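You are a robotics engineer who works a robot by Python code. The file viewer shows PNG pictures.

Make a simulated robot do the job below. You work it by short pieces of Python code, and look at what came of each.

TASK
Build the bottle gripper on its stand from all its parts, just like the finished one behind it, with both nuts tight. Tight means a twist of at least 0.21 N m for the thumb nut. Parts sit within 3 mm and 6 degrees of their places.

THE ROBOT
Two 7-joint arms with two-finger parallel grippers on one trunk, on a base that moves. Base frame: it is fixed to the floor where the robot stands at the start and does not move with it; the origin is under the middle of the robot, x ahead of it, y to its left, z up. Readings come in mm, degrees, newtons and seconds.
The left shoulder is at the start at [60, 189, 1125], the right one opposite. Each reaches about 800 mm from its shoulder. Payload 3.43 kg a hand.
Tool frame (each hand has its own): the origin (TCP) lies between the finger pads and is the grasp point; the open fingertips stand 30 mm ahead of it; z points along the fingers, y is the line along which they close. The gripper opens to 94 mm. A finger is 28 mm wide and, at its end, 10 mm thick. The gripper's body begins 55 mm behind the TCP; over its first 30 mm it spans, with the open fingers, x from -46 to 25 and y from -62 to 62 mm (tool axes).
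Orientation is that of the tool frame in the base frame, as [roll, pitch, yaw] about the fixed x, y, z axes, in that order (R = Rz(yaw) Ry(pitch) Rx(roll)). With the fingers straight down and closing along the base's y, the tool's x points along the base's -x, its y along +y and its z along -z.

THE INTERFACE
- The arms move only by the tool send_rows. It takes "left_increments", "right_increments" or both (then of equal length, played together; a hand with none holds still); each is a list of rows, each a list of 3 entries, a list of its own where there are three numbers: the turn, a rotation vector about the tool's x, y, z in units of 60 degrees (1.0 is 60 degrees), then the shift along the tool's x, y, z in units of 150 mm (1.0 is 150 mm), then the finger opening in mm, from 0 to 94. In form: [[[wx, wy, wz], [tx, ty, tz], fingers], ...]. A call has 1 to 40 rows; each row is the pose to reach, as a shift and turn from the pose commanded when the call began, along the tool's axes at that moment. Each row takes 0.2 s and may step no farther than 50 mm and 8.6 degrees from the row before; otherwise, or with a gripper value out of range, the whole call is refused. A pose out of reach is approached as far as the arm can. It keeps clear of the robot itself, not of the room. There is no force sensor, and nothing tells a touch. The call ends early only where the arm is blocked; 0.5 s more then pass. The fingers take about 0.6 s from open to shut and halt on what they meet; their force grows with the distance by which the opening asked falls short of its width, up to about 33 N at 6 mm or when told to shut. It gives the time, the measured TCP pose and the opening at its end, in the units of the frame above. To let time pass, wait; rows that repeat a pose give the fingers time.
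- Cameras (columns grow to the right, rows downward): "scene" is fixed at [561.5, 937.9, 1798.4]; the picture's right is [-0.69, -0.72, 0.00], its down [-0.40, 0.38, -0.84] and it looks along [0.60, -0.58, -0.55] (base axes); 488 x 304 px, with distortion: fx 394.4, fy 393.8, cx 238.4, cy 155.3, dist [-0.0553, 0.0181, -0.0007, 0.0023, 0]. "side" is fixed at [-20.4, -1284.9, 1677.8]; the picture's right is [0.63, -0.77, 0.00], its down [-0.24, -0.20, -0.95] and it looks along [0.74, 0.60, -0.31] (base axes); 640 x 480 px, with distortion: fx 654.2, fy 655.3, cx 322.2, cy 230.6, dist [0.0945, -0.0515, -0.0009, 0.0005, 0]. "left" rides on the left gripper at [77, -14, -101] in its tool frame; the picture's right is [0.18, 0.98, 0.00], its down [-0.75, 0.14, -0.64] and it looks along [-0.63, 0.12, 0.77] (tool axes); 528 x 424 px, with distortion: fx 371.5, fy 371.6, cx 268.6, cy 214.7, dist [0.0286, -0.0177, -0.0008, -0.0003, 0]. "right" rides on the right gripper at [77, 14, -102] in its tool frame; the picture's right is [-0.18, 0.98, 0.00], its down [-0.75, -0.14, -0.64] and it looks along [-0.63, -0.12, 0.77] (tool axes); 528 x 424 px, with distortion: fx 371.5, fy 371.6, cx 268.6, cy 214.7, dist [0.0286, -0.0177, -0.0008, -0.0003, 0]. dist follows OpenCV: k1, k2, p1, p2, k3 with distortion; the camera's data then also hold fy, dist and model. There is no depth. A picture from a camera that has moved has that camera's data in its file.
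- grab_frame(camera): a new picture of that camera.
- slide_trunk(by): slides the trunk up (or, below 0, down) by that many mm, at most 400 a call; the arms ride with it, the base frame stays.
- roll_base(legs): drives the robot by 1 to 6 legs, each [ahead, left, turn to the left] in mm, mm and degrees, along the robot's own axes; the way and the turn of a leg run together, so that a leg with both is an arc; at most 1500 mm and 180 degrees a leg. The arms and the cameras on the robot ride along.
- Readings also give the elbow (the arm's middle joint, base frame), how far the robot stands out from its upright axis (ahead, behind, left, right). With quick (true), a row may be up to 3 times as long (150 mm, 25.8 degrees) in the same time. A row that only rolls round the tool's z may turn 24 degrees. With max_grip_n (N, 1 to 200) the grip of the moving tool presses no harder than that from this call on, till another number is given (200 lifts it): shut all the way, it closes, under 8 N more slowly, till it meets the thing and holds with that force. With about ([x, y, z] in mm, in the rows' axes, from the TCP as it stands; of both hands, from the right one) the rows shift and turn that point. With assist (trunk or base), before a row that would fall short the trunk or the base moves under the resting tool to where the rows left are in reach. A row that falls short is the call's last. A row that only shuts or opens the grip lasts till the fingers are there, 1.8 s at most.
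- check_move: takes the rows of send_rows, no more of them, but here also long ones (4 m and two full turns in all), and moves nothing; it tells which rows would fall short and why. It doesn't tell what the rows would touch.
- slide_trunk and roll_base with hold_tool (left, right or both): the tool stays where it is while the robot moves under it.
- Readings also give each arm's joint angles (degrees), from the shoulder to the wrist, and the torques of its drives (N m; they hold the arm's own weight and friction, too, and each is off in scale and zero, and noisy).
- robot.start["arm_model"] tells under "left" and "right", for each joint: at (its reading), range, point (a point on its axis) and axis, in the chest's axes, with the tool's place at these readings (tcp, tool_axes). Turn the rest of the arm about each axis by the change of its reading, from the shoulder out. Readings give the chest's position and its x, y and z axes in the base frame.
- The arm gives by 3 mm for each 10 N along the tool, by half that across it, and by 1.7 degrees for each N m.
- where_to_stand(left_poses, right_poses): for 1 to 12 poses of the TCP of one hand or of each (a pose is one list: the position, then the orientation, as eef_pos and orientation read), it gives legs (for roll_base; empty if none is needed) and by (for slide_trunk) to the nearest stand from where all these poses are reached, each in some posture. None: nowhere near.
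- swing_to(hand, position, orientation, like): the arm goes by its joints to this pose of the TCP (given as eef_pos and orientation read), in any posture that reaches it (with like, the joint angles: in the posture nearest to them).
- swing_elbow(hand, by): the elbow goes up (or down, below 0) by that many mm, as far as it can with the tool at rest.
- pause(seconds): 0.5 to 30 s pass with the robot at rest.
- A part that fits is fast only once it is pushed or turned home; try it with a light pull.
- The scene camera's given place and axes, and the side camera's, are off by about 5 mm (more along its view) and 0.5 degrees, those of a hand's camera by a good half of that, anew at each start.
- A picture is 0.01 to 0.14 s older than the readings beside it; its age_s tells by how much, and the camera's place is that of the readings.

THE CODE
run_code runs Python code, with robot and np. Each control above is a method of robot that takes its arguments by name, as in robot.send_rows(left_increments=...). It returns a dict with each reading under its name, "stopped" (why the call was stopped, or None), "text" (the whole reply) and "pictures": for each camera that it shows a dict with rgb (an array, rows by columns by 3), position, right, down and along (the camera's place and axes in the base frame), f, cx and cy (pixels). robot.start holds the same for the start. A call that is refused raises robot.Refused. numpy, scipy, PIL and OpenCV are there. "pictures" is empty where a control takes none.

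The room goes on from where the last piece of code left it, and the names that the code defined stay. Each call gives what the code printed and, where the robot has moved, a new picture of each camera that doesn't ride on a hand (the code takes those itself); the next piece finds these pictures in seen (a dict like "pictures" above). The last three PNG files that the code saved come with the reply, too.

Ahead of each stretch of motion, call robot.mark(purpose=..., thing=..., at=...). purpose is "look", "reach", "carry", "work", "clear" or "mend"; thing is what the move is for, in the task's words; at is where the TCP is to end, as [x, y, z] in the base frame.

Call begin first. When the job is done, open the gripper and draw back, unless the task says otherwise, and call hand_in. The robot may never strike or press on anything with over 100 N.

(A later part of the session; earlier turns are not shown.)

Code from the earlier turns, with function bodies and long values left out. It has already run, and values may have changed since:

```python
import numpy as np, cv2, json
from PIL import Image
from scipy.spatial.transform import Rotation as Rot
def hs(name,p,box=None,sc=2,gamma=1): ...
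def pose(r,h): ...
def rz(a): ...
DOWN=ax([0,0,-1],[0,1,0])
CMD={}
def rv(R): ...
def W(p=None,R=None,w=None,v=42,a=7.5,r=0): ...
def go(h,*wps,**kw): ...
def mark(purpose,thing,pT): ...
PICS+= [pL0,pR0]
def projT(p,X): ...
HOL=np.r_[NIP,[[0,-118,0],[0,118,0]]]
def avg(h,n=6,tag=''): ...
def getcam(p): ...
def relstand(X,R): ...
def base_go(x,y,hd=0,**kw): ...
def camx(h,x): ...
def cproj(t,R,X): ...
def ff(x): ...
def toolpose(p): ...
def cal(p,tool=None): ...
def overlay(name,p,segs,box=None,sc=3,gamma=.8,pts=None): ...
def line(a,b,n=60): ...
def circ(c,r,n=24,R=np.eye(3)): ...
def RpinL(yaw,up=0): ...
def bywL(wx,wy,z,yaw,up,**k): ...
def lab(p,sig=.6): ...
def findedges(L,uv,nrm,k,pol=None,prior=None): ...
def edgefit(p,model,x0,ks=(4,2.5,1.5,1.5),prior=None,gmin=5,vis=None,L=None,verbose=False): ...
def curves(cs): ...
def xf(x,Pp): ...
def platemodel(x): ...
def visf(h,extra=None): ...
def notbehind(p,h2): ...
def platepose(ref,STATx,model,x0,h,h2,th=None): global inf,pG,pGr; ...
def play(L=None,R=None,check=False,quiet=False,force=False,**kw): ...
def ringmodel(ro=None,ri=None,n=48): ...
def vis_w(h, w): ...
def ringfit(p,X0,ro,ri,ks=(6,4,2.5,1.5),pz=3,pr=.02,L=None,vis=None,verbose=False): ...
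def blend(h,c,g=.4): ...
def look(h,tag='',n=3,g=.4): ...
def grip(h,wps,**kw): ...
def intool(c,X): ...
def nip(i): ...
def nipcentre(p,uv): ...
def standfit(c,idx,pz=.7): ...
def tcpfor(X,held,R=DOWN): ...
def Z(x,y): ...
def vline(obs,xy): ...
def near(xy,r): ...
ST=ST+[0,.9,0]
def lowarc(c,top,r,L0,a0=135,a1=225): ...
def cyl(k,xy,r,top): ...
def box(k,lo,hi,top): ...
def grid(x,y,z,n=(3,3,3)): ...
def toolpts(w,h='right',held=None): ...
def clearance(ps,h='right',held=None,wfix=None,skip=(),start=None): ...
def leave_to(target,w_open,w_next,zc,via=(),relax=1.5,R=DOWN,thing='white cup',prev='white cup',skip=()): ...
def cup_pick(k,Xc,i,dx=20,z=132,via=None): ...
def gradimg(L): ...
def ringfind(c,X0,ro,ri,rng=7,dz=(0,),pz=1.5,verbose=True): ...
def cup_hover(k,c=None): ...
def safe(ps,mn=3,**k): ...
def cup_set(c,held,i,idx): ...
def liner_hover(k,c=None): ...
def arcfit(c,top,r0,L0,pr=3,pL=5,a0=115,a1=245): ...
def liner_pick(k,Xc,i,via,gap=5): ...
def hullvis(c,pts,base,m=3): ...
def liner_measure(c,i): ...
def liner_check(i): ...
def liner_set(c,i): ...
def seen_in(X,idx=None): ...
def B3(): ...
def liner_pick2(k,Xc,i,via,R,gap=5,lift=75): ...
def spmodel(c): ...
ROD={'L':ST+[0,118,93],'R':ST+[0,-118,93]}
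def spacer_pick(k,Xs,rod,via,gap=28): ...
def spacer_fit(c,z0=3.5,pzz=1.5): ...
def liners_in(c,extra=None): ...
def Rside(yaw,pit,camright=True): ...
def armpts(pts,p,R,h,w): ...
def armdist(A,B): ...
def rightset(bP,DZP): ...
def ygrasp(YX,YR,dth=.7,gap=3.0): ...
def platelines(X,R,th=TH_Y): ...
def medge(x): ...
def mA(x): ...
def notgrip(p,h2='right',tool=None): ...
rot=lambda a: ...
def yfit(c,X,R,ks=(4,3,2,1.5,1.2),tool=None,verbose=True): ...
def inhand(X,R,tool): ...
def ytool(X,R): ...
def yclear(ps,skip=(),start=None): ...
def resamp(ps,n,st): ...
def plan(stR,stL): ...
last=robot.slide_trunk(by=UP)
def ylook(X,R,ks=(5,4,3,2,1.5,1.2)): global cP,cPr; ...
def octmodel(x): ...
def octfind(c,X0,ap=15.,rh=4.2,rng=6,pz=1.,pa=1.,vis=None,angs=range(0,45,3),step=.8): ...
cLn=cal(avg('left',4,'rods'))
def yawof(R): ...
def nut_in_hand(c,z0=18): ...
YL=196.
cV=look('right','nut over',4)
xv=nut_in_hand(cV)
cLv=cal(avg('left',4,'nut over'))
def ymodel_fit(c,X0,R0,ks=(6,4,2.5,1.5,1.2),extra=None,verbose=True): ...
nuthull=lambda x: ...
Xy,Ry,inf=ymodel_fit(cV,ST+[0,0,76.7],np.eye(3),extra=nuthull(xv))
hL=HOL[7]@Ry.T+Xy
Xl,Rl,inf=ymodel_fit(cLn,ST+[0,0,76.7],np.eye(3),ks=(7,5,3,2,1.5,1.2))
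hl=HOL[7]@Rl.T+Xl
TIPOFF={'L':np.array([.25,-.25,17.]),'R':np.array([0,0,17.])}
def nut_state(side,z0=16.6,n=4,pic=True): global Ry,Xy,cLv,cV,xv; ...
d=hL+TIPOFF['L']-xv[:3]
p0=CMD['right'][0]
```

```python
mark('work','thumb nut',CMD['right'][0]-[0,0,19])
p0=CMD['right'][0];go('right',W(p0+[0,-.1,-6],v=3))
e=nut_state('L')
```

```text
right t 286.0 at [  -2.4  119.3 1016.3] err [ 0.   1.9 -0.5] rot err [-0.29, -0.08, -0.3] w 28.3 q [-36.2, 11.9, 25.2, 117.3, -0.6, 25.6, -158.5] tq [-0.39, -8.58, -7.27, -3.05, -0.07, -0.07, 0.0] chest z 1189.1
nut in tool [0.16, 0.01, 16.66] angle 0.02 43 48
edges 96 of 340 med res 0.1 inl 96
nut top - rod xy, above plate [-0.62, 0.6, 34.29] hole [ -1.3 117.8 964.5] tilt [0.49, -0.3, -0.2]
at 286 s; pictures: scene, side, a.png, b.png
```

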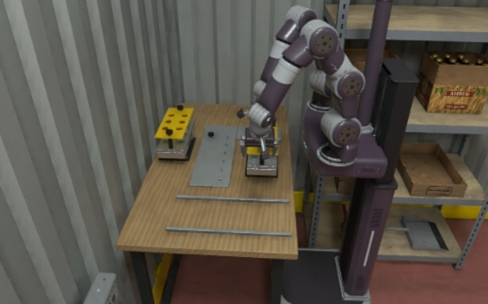

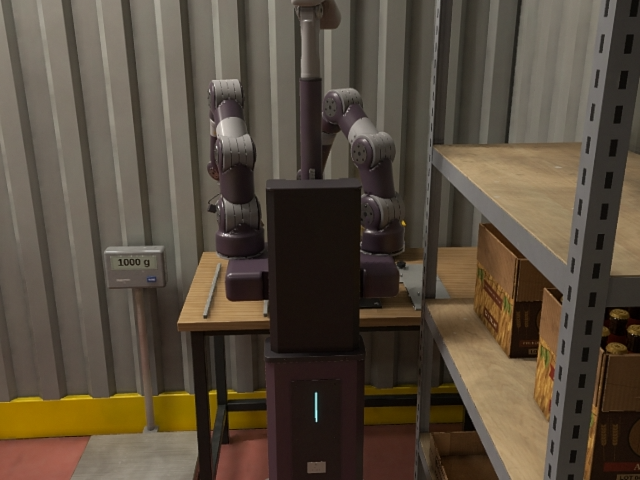

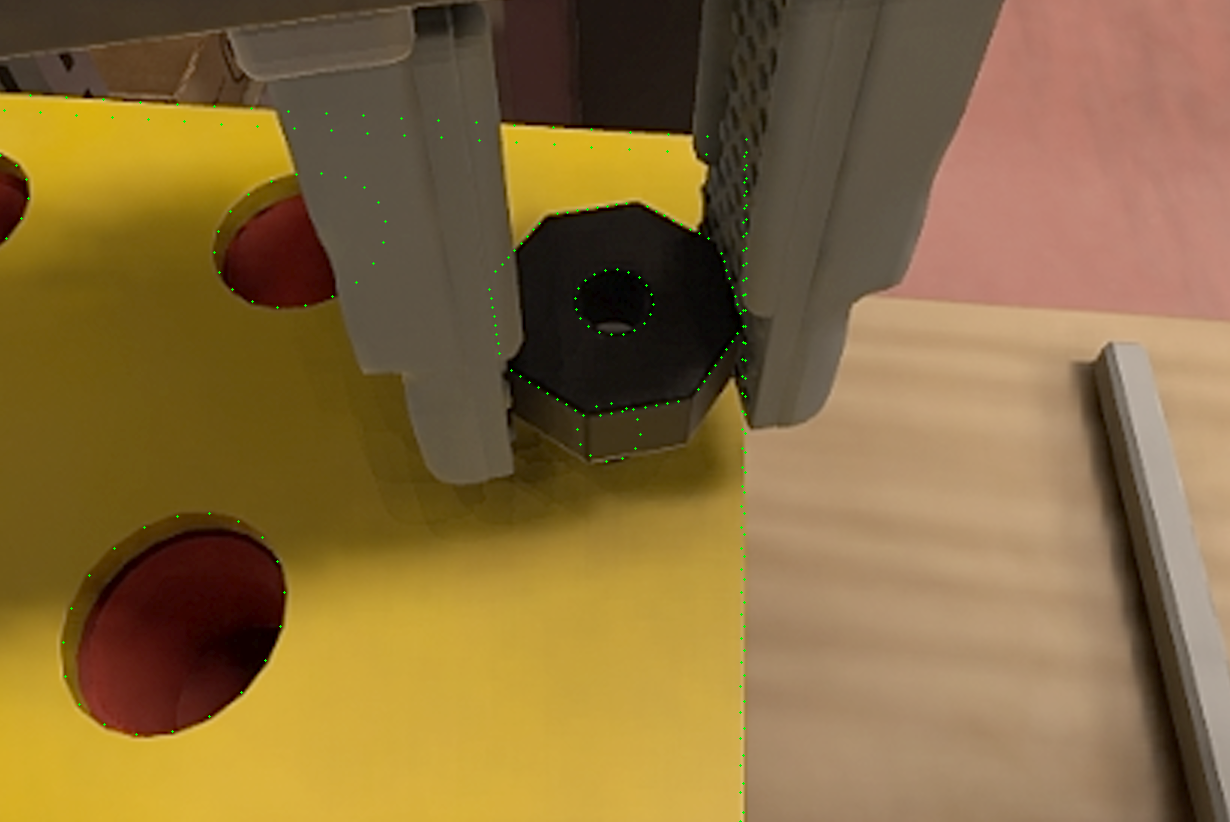

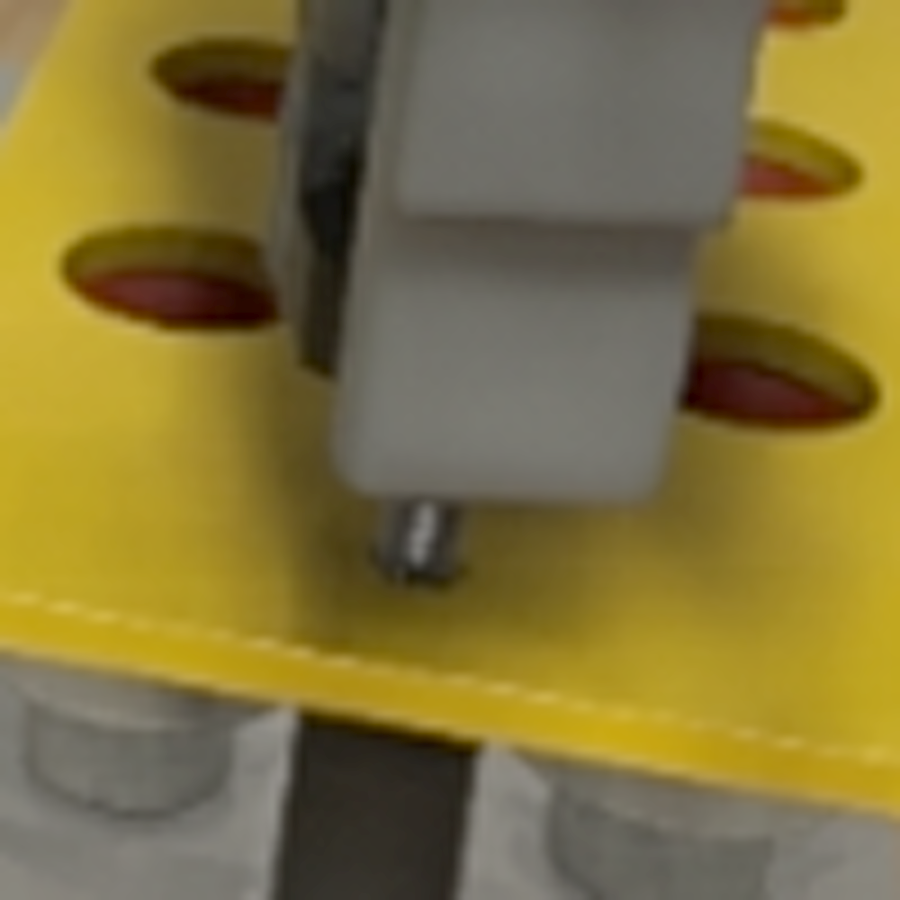

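```python
def views_of(X,mx=700,m=10):
    out=[]
    for i,p in enumerate(PICS):
        c=cal(p);cc,Rc=getcam(c);Y=(np.array(X,float)-cc)@Rc
        if Y[2]<20 or abs(Y[0]/Y[2])>.75 or abs(Y[1]/Y[2])>.6: continue
        g=projT(c,np.array([X],float))
        if not(m<g[0,0]<527-m and m<g[0,1]<423-m): continue
        v=vis_w(c['h'],c['w'])
        if v(g+np.array([[0,0],[8,0],[-8,0],[0,8],[0,-8]])).all() and np.linalg.norm(Y)<mx: out.append((round(np.linalg.norm(Y)),i,p.get('tag'),round(np.degrees(np.arcsin((cc[2]-X[2])/np.linalg.norm(Y))))))
    return sorted(out)
V1=views_of([395.5,15.7,975]);V2=views_of([393,-222,975]);print(V1[:14]);print(V2[:14]);V3=views_of([250.7,-214,836]);print(sorted(V3,key=lambda v:v[3])[:12])
def crops(name,items,r=22,sc=8,gamma=.6):
    ims=[]
    for i,X in items:
        c=cal(PICS[i]);g=projT(c,np.array([X],float))[0];im=cv2.getRectSubPix(c['rgb'],(2*r,2*r),(float(g[0]),float(g[1])))[::-1,::-1]
        ims.append((255*(cv2.resize(im,None,fx=sc,fy=sc,interpolation=cv2.INTER_CUBIC)/255.)**gamma).astype(np.uint8))
    while len(ims)%3: ims.append(0*ims[0])
    Image.fromarray(np.vstack([np.hstack(ims[k:k+3]) for k in range(0,len(ims),3)])).save(name)
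crops('a.png',[(v[1],[395.5,15.7,975]) for v in V1[:6]],r=28,sc=7)
if V2: crops('b.png',[(v[1],[393,-222,975]) for v in V2[:6]],r=28,sc=7)
crops('c.png',[(v[1],[250.7,-214,836]) for v in sorted(V3,key=lambda v:v[3])[:6]],r=24,sc=8)
```

```text
[(402, 25, 'board', 46), (455, 3, 'in', 44), (649, 27, 'steel', -8), (685, 24, 'steel', 1), (685, 26, 'steel', -7)]
[(594, 21, '', -6)]
[(492, 23, '', 10), (567, 94, 'spacer on', 32), (469, 49, 'cup over', 33), (503, 73, 'liner over', 34), (587, 93, 'spacer over', 35), (620, 17, 'gasket over', 42), (620, 18, 'gasket over', 42), (620, 19, 'gasket on', 42), (620, 22, 'gasket down', 42), (621, 14, 'stand', 42), (621, 16, 'stand', 42), (621, 20, 'gasket on', 42)]
at 286 s; pictures: a.png, b.png, c.png
```

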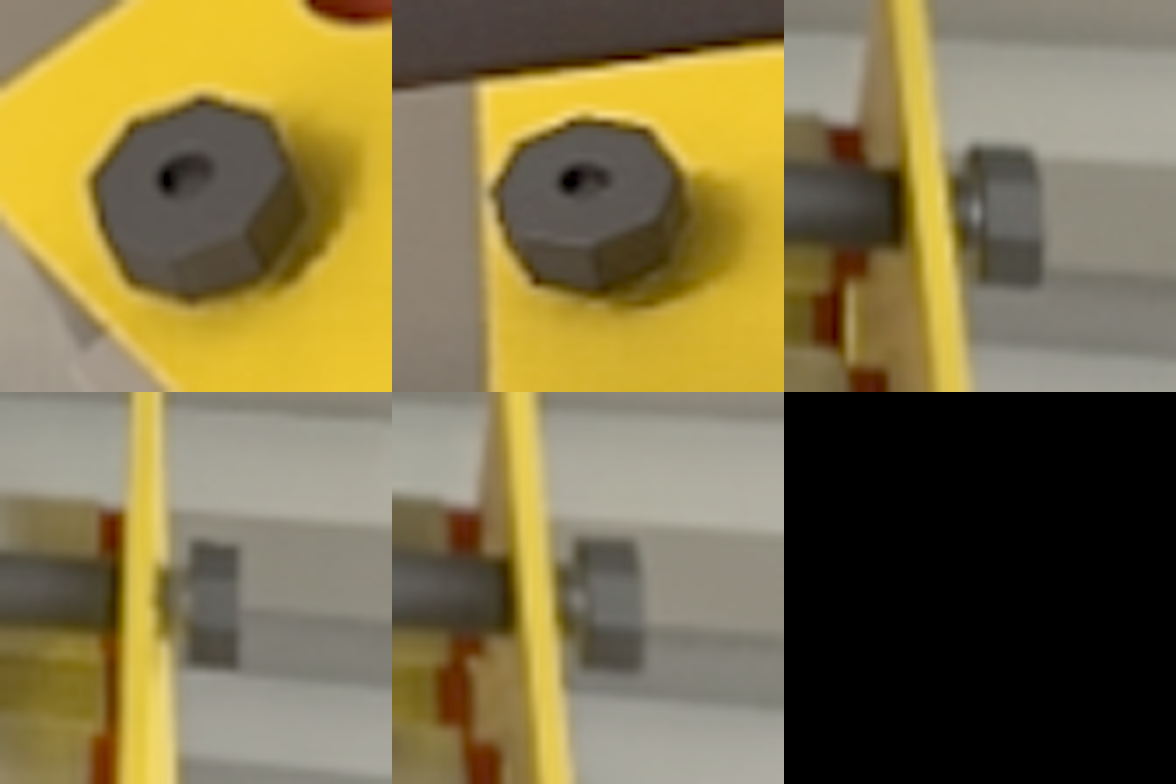

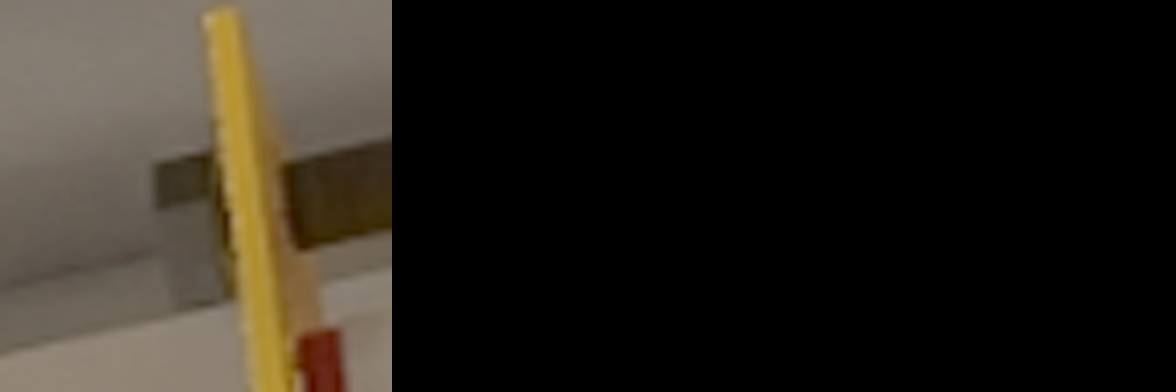

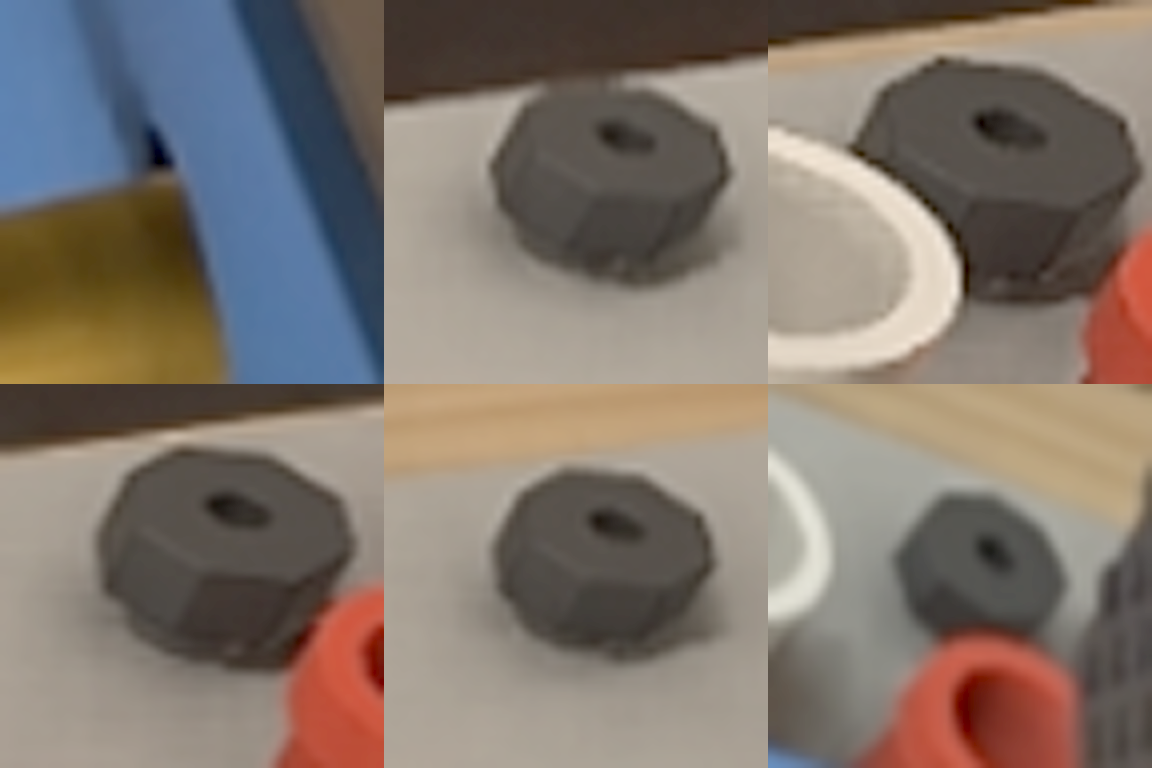

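```python
p0=CMD['right'][0];go('right',W(p0+[.4,-.4,-4],v=3))
e=nut_state('L')
```

```text
right t 286.7 at [  -1.1  117.4 1012. ] err [ 1.   0.4 -0.8] rot err [-0.32, 0.01, -0.3] w 28.3 q [-36.1, 12.6, 25.5, 117.0, -0.5, 25.0, -158.7] tq [-0.11, -9.7, -8.09, -3.19, 0.0, -0.43, -0.02] chest z 1189.1
nut in tool [0.23, 0.04, 16.53] angle -0.08 43 49
edges 92 of 340 med res 0.09 inl 91
nut top - rod xy, above plate [-0.34, 0.31, 30.32] hole [ -1.4 116.7 965.1] tilt [0.41, -0.27, -0.19]
at 287 s; pictures: scene, side, a.png, b.png
```

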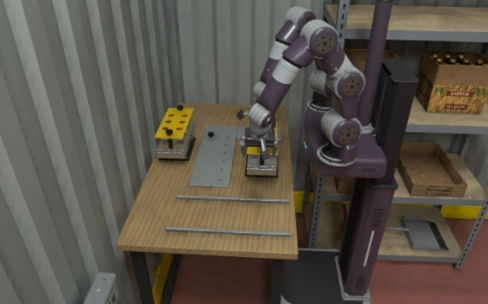

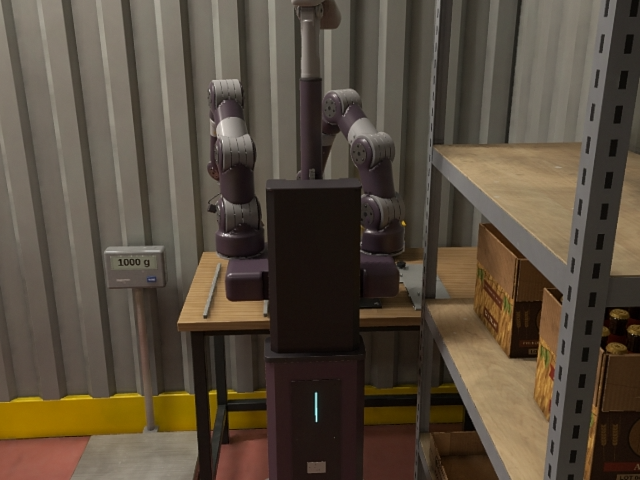

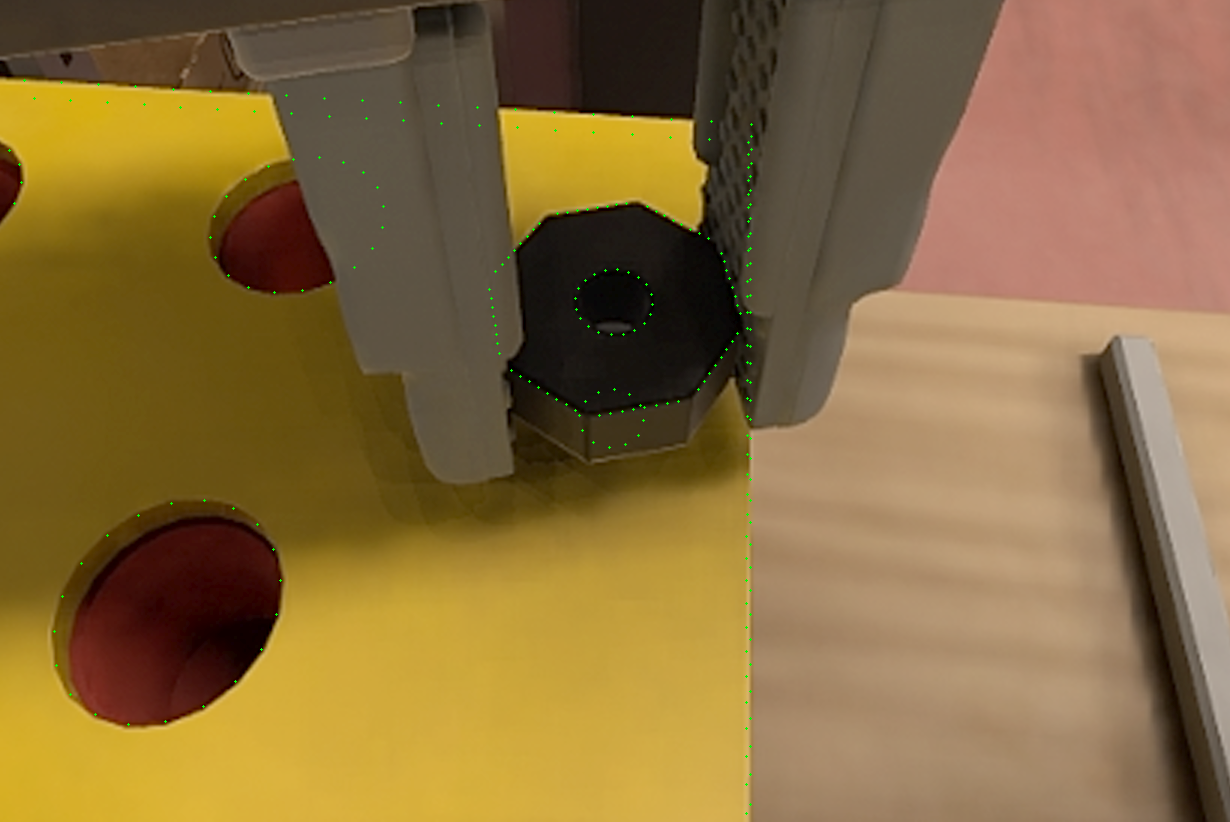

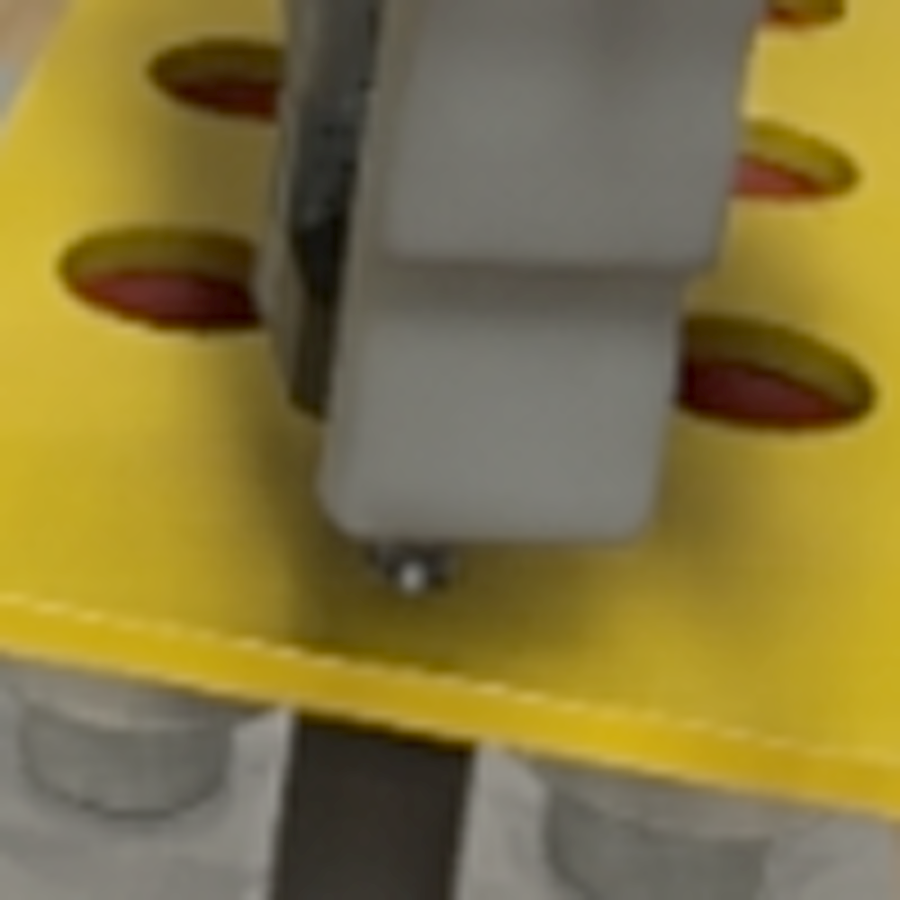

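```python
p0=CMD['right'][0];go('right',W(p0+[.1,-.1,-5],v=3))
e=nut_state('L')
```

```text
right t 287.4 at [  -2.5  117.9 1007.3] err [-0.5  1.  -0.5] rot err [-0.32, 0.01, -0.3] w 28.3 q [-36.1, 13.1, 25.9, 116.8, -0.6, 24.3, -158.6] tq [-0.45, -9.24, -8.16, -3.88, 0.01, -0.57, -0.03] chest z 1189.1
nut in tool [0.22, 0.06, 16.54] angle -0.06 46 50
edges 86 of 340 med res 0.11 inl 83
nut top - rod xy, above plate [-0.32, 0.33, 25.88] hole [ -2.1 117.4 964.6] tilt [0.43, -0.25, -0.22]
at 287 s; pictures: scene, side, a.png, b.png
```

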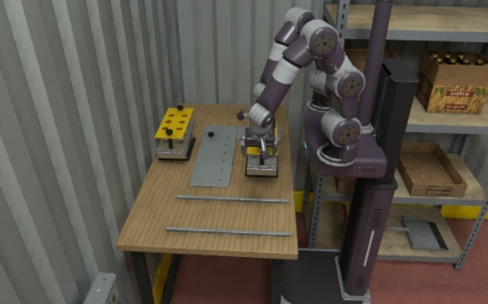

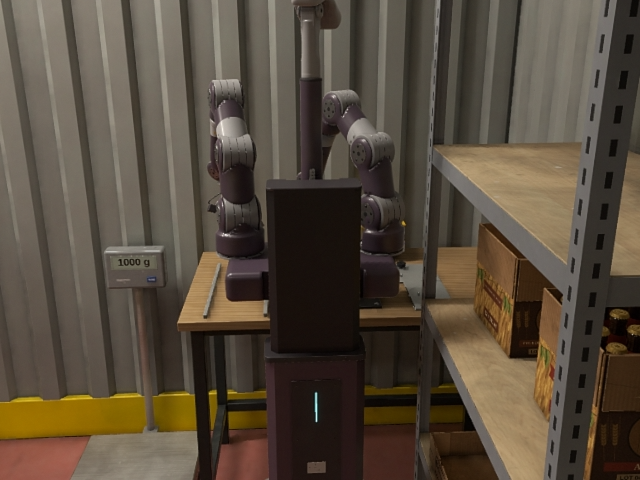

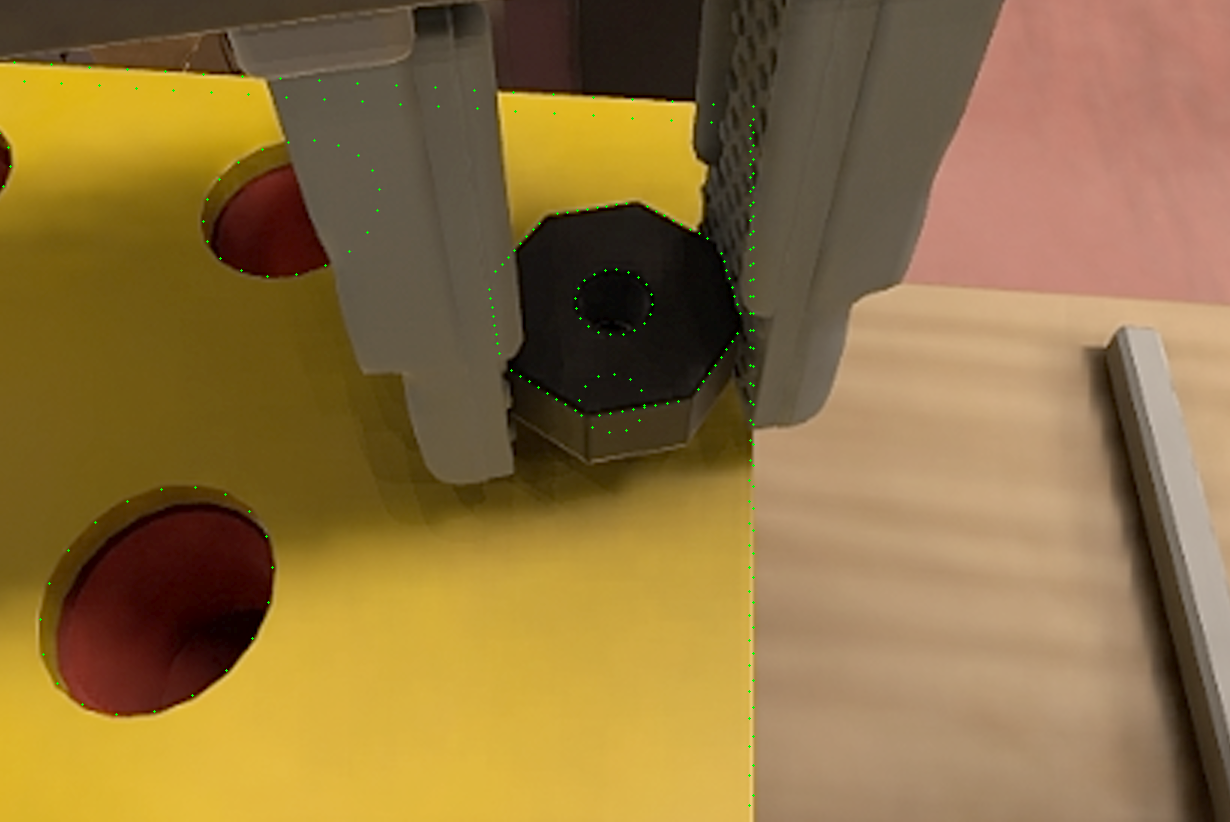

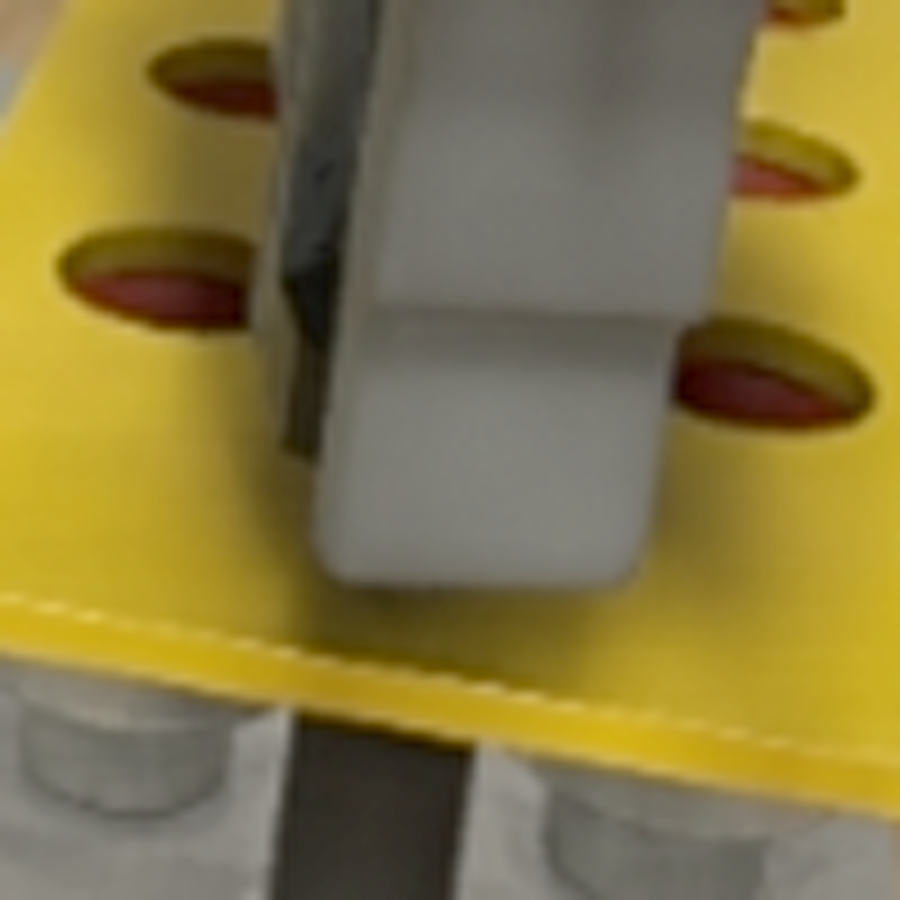

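```python
p0=CMD['right'][0];go('right',W(p0+[-.2,0,-3],v=3))
e=nut_state('L')
```

```text
right t 288.1 at [  -1.8  117.1 1004.8] err [ 0.3  0.3 -0. ] rot err [-0.22, 0.04, -0.3] w 28.3 q [-36.0, 13.5, 26.2, 116.7, -0.3, 23.8, -159.0] tq [-0.03, -8.5, -7.7, -4.02, -0.09, -0.99, 0.01] chest z 1190.0
nut in tool [0.17, 0.06, 16.71] angle 0.08 47 50
edges 82 of 340 med res 0.09 inl 80
nut top - rod xy, above plate [-1.03, -0.11, 23.31] hole [ -1.7 117.4 964.7] tilt [0.47, -0.27, -0.2]
at 288 s; pictures: scene, side, a.png, b.png
```

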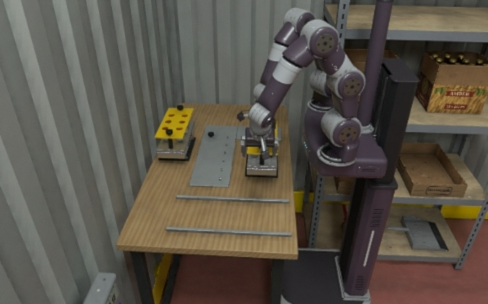

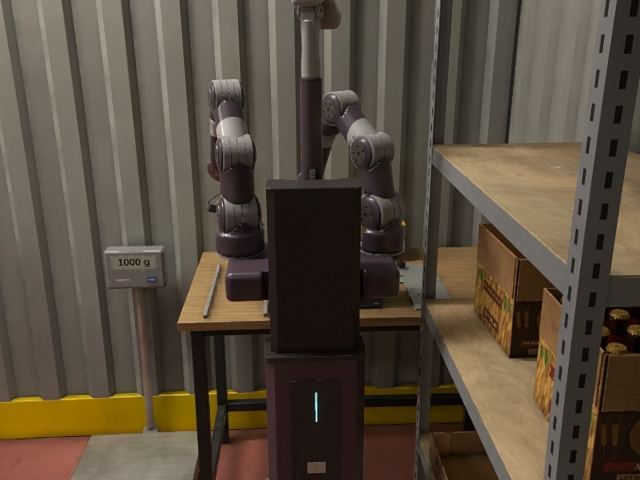

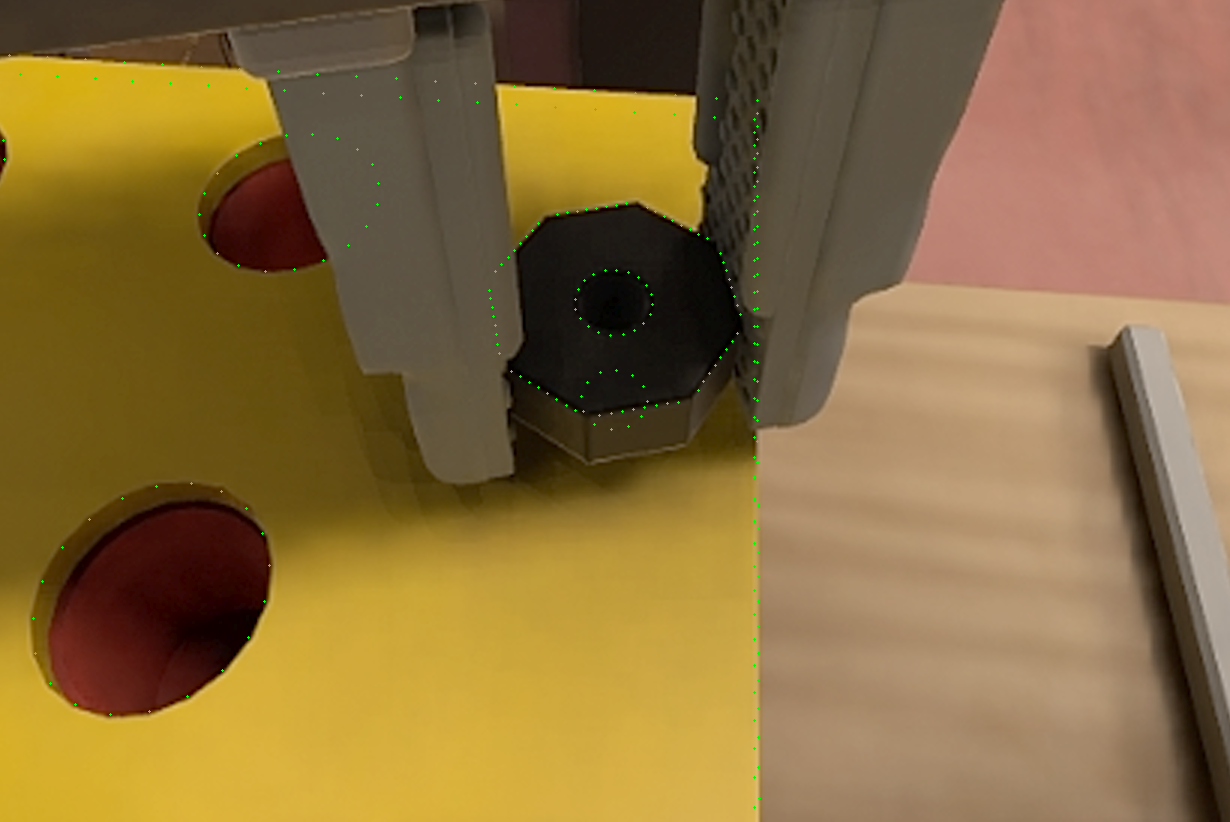

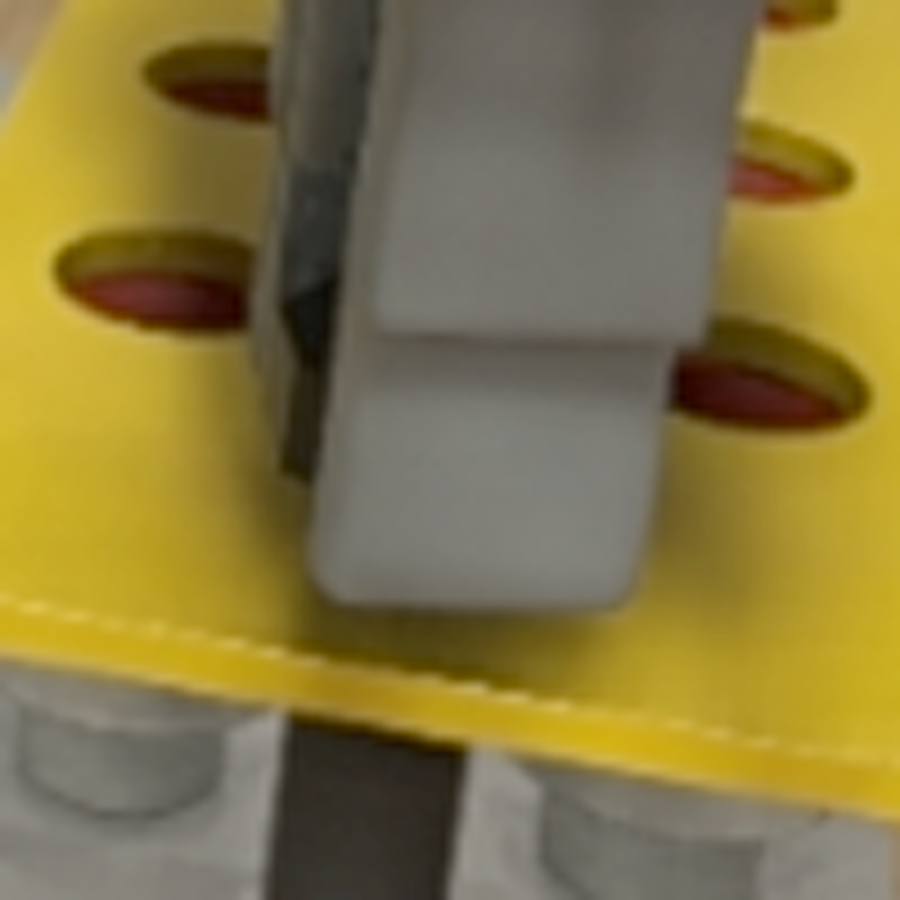

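```python
def rollrows(steps,**kw):
    """steps: list of (deg about tool z, shift in T, opening), all from the pose at the call's start"""
    global last
    p0,R0,_=CMD['right'];rows=[[[0.,0.,float(a)/60],[float(v) for v in R0.T@np.array(d,float)/150],float(w)] for a,d,w in steps]
    r=robot.send_rows(right_increments=rows,**kw);last=r;a,d,w=steps[-1];CMD['right']=(p0+np.array(d,float),R0@rz(a),w)
    if r['stopped']: print('STOPPED',r['stopped'],r['text'][:500])
    p,R=pose(r,'right');lag=np.degrees(rv(R.T@CMD['right'][1]))[2]
    print('turned',a,'lag',round(lag,2),'err',(p-CMD['right'][0]).round(1),'w',r['right_gripper_width'],'q7',r['right_joint angles'][6],'tq',[k for k in [r[k_] for k_ in r if k_.startswith('right') and 'torque' in k_]][0]);return r
def ramp(total,vmax=20.,acc=8.):
    s=[];v=0;x=0;T=abs(total)
    while x<T-1e-6:
        v=min(v+acc,vmax,max(np.sqrt(2*acc*(T-x))-acc/3,2.));x=min(T,x+v);s.append(x)
    return np.sign(total)*np.array(s)
def turn(total,dz=0,dxy=(0,0),w=0.,vmax=20,**kw):
    return rollrows([(a,[dxy[0]*min(1,3*a/total),dxy[1]*min(1,3*a/total),dz*a/total],w) for a in ramp(total,vmax)],**kw)
print(ramp(135,18));TURN={'L':0}
turn(135,dz=-1.5,dxy=(-.45,.3),vmax=18);TURN['L']+=135
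e=nut_state('L')
```

```text
[  8.   24.   42.   60.   78.   96.  114.  129.7 135. ]
turned 135.0 lag 0.3 err [0.6 0.1 0.2] w 28.3 q7 -25.1 tq [-0.01, -7.52, -5.6, -1.47, 0.02, -0.19, 0.02]
nut in tool [0.14, 0.08, 16.71] angle 0.1 42 51
edges 55 of 340 med res 0.08 inl 51
nut top - rod xy, above plate [0.55, 1.04, 22.73] hole [ -3.  116.9 964.4] tilt [-0.5, -0.27, -0.45]
at 290 s; pictures: scene, side, a.png, b.png
```

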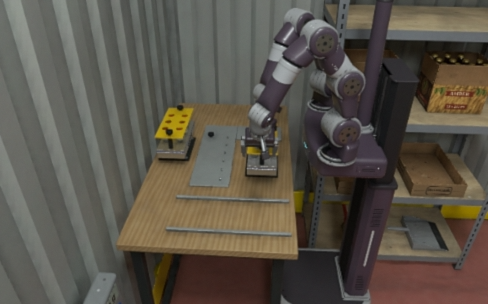

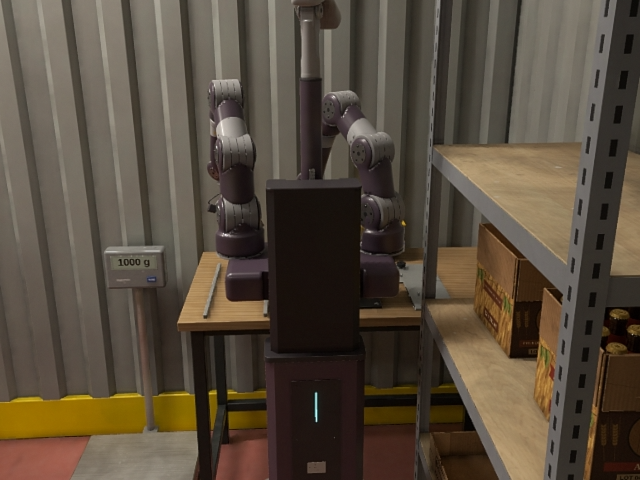

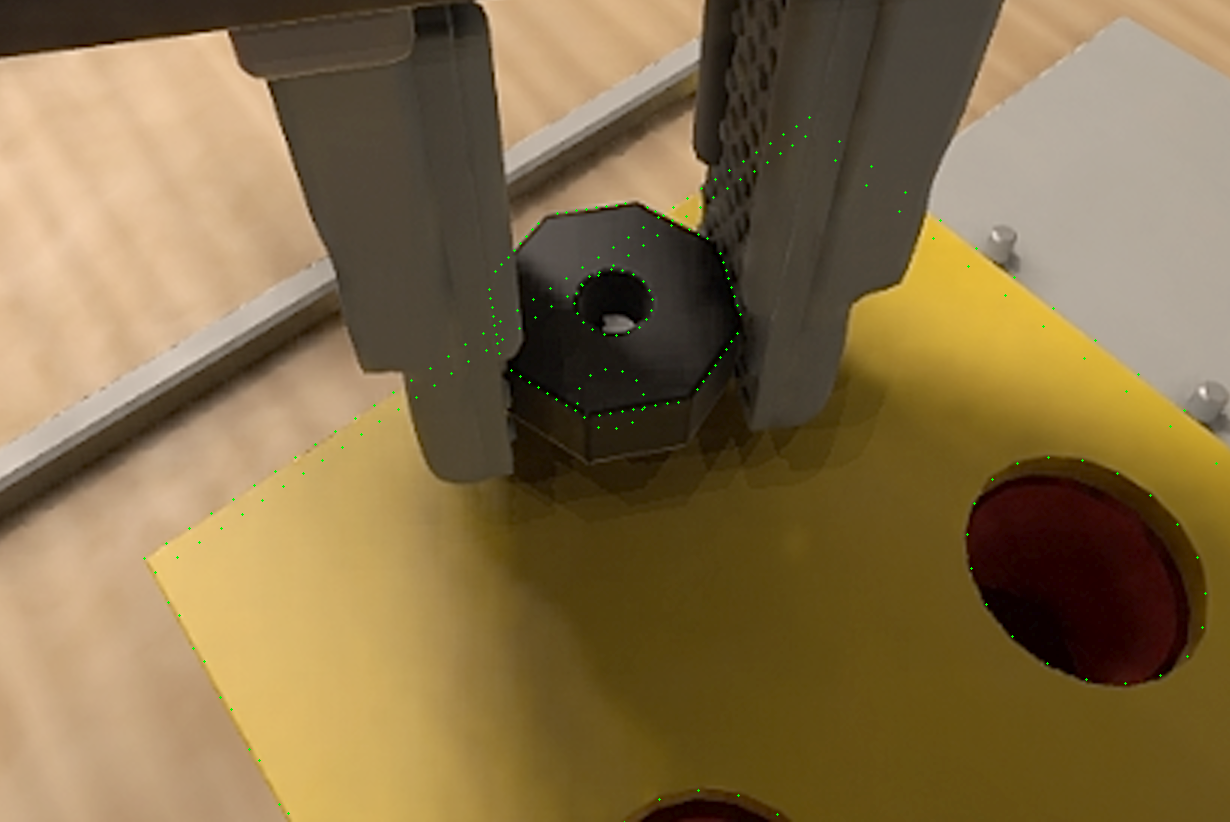

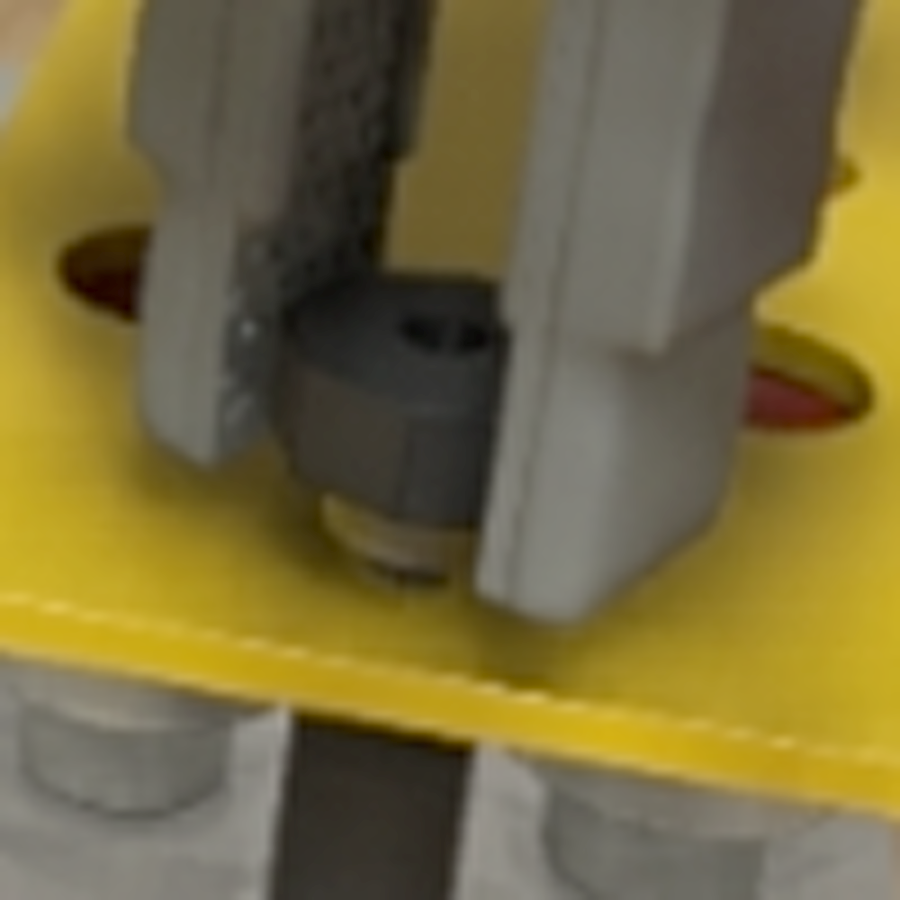

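```python
turn(180,dz=-.5,vmax=20);TURN['L']+=180
e=nut_state('L')
```

```text
turned 180.0 lag 0.4 err [-0.6 -0.2  1.2] w 28.3 q7 155.4 tq [-0.78, -8.71, -6.6, -2.5, 0.32, -0.55, 0.0]
nut in tool [-1.17, -0.54, 18.58] angle 1.27 43 51
edges 95 of 340 med res 0.11 inl 89
nut top - rod xy, above plate [-1.57, -1.2, 20.75] hole [ -2.2 117.8 964.4] tilt [0.52, 0.32, -0.06]
at 293 s; pictures: scene, side, a.png, b.png
```

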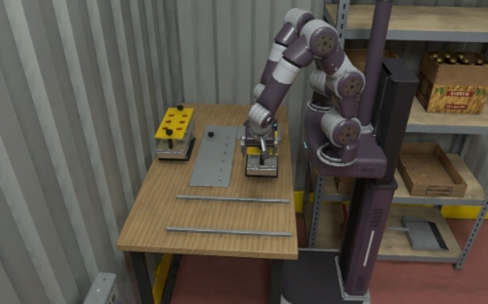

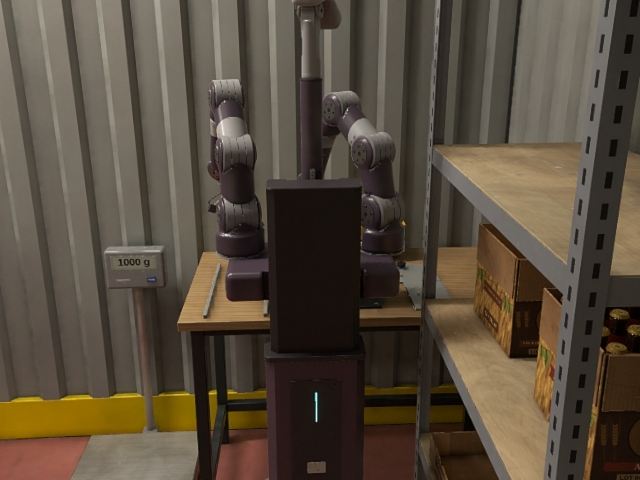

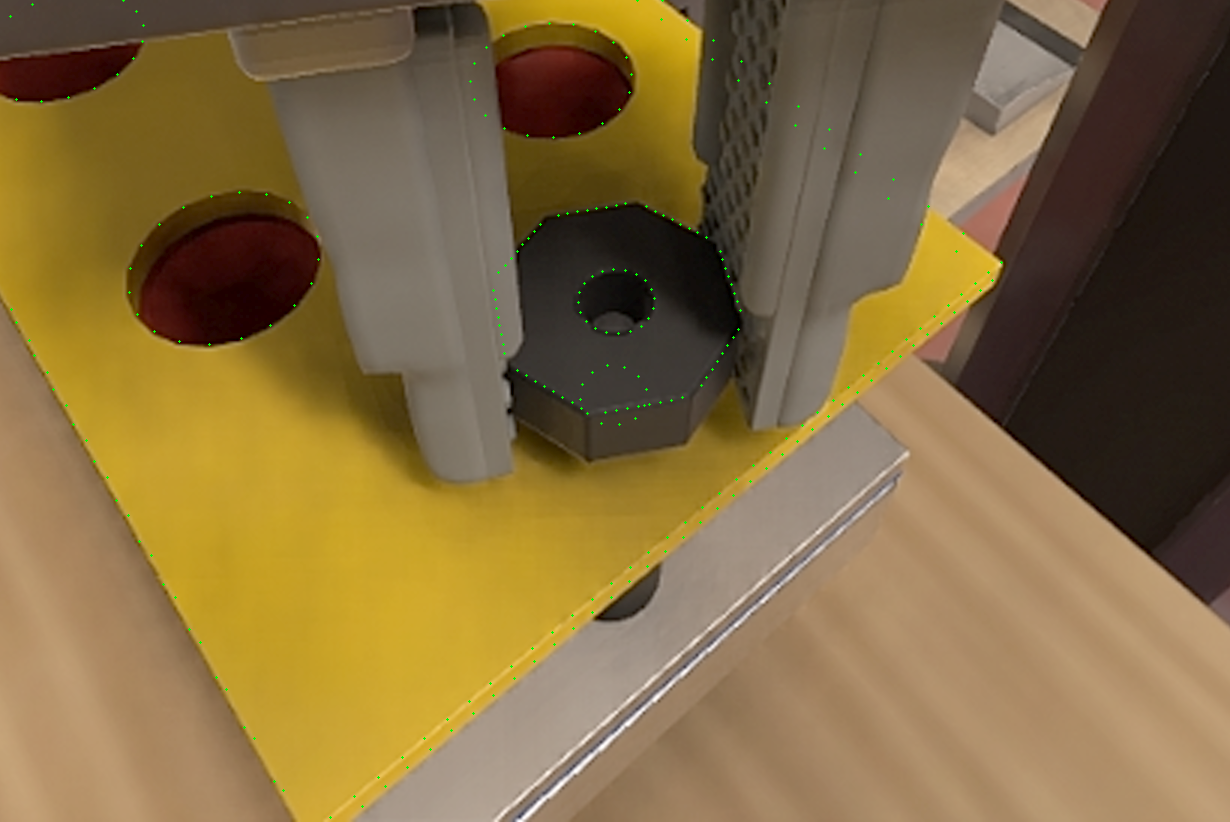

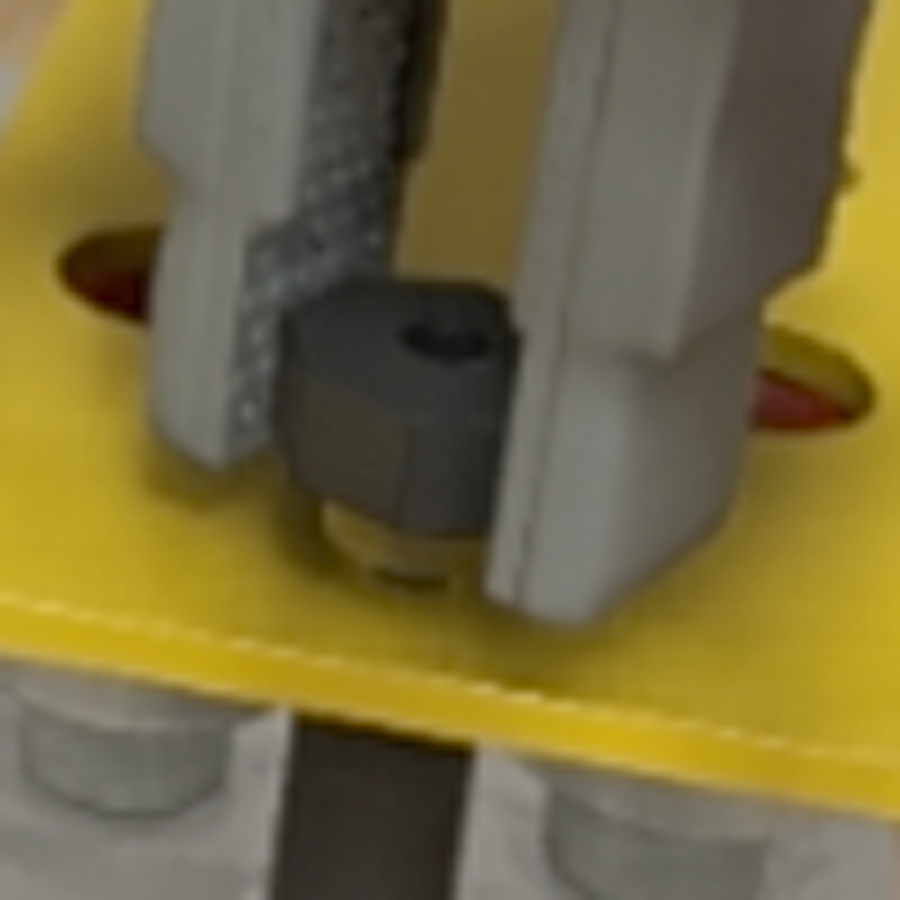

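```python
def nut_left(side,h0=22,c=None,name='a.png'):
    global Xl,Rl
    c=c or cLv;Xl,Rl,inf=ymodel_fit(c,Xl,Rl,ks=(3,2,1.5,1.2),verbose=False);h=HOL[7 if side=='L' else 6]@Rl.T+Xl+TIPOFF[side]*[1,1,0]
    a0=(yawof(pose(last,'right')[1])+90)%45;cam=getcam(c)[0]
    def m(x):
        top=h+[x[1],0,x[0]];A,B=octmodel(np.r_[top,14.9,a0,4.6]);cs=[]
        for k in range(8):
            a=np.radians(a0+45*k);n=np.array([np.cos(a),np.sin(a),0]);t=np.array([-n[1],n[0],0])
            if n@(cam-top)>60: cs.append(('l',top+n*14.9-t*4.6-[0,0,x[2]],top+n*14.9+t*4.6-[0,0,x[2]],8))
        A2,B2=curves(cs);return np.vstack([A,A2]),np.vstack([B,B2])
    pt,Rt=pose(last,'right');pt=np.r_[h[:2],h[2]+h0+16.7];w=last['right_gripper_width'];H=[]
    for sg in(1,-1):
        if sg*Rt[:,1]@(cam-pt)>0:
            q=np.array([[x,sg*(w/2+y),z] for x in(-14.5,14.5) for y in(-.5,12) for z in(-40,30)],float)@Rt.T+pt;H.append(cv2.convexHull(projT(c,q).astype(np.float32)))
    vis=lambda uv:np.array([all(cv2.pointPolygonTest(h_,(float(a),float(b)),True)<-1.5 for h_ in H) for a,b in uv])
    x,inf=edgefit(c,m,[h0,0,12],ks=(3,2,1.5),prior=np.array([5,.5,.3]),vis=vis,gmin=3);print('left cam: nut top over plate',x.round(2).tolist(),inf['inl'],inf['n'])
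    overlay(name,c,[m(x)[0],circ(h-[0,0,x[0]*0],4.66,16),circ(h+[0,0,x[0]-20],9,24)],box=(285,220,335,275) if side=='L' else (305,155,340,195),sc=16 if side=='L' else 22,gamma=.55);return x[0]
nut_left('L');nut_left('L',c=cal(PICS[-3]),name='b.png');print(PICS[-3]['h'])
```

```text
left cam: nut top over plate [23.47, -0.22, 12.13] 61 70
left cam: nut top over plate [23.96, -0.25, 11.99] 63 68
left
at 293 s; pictures: a.png, b.png
```

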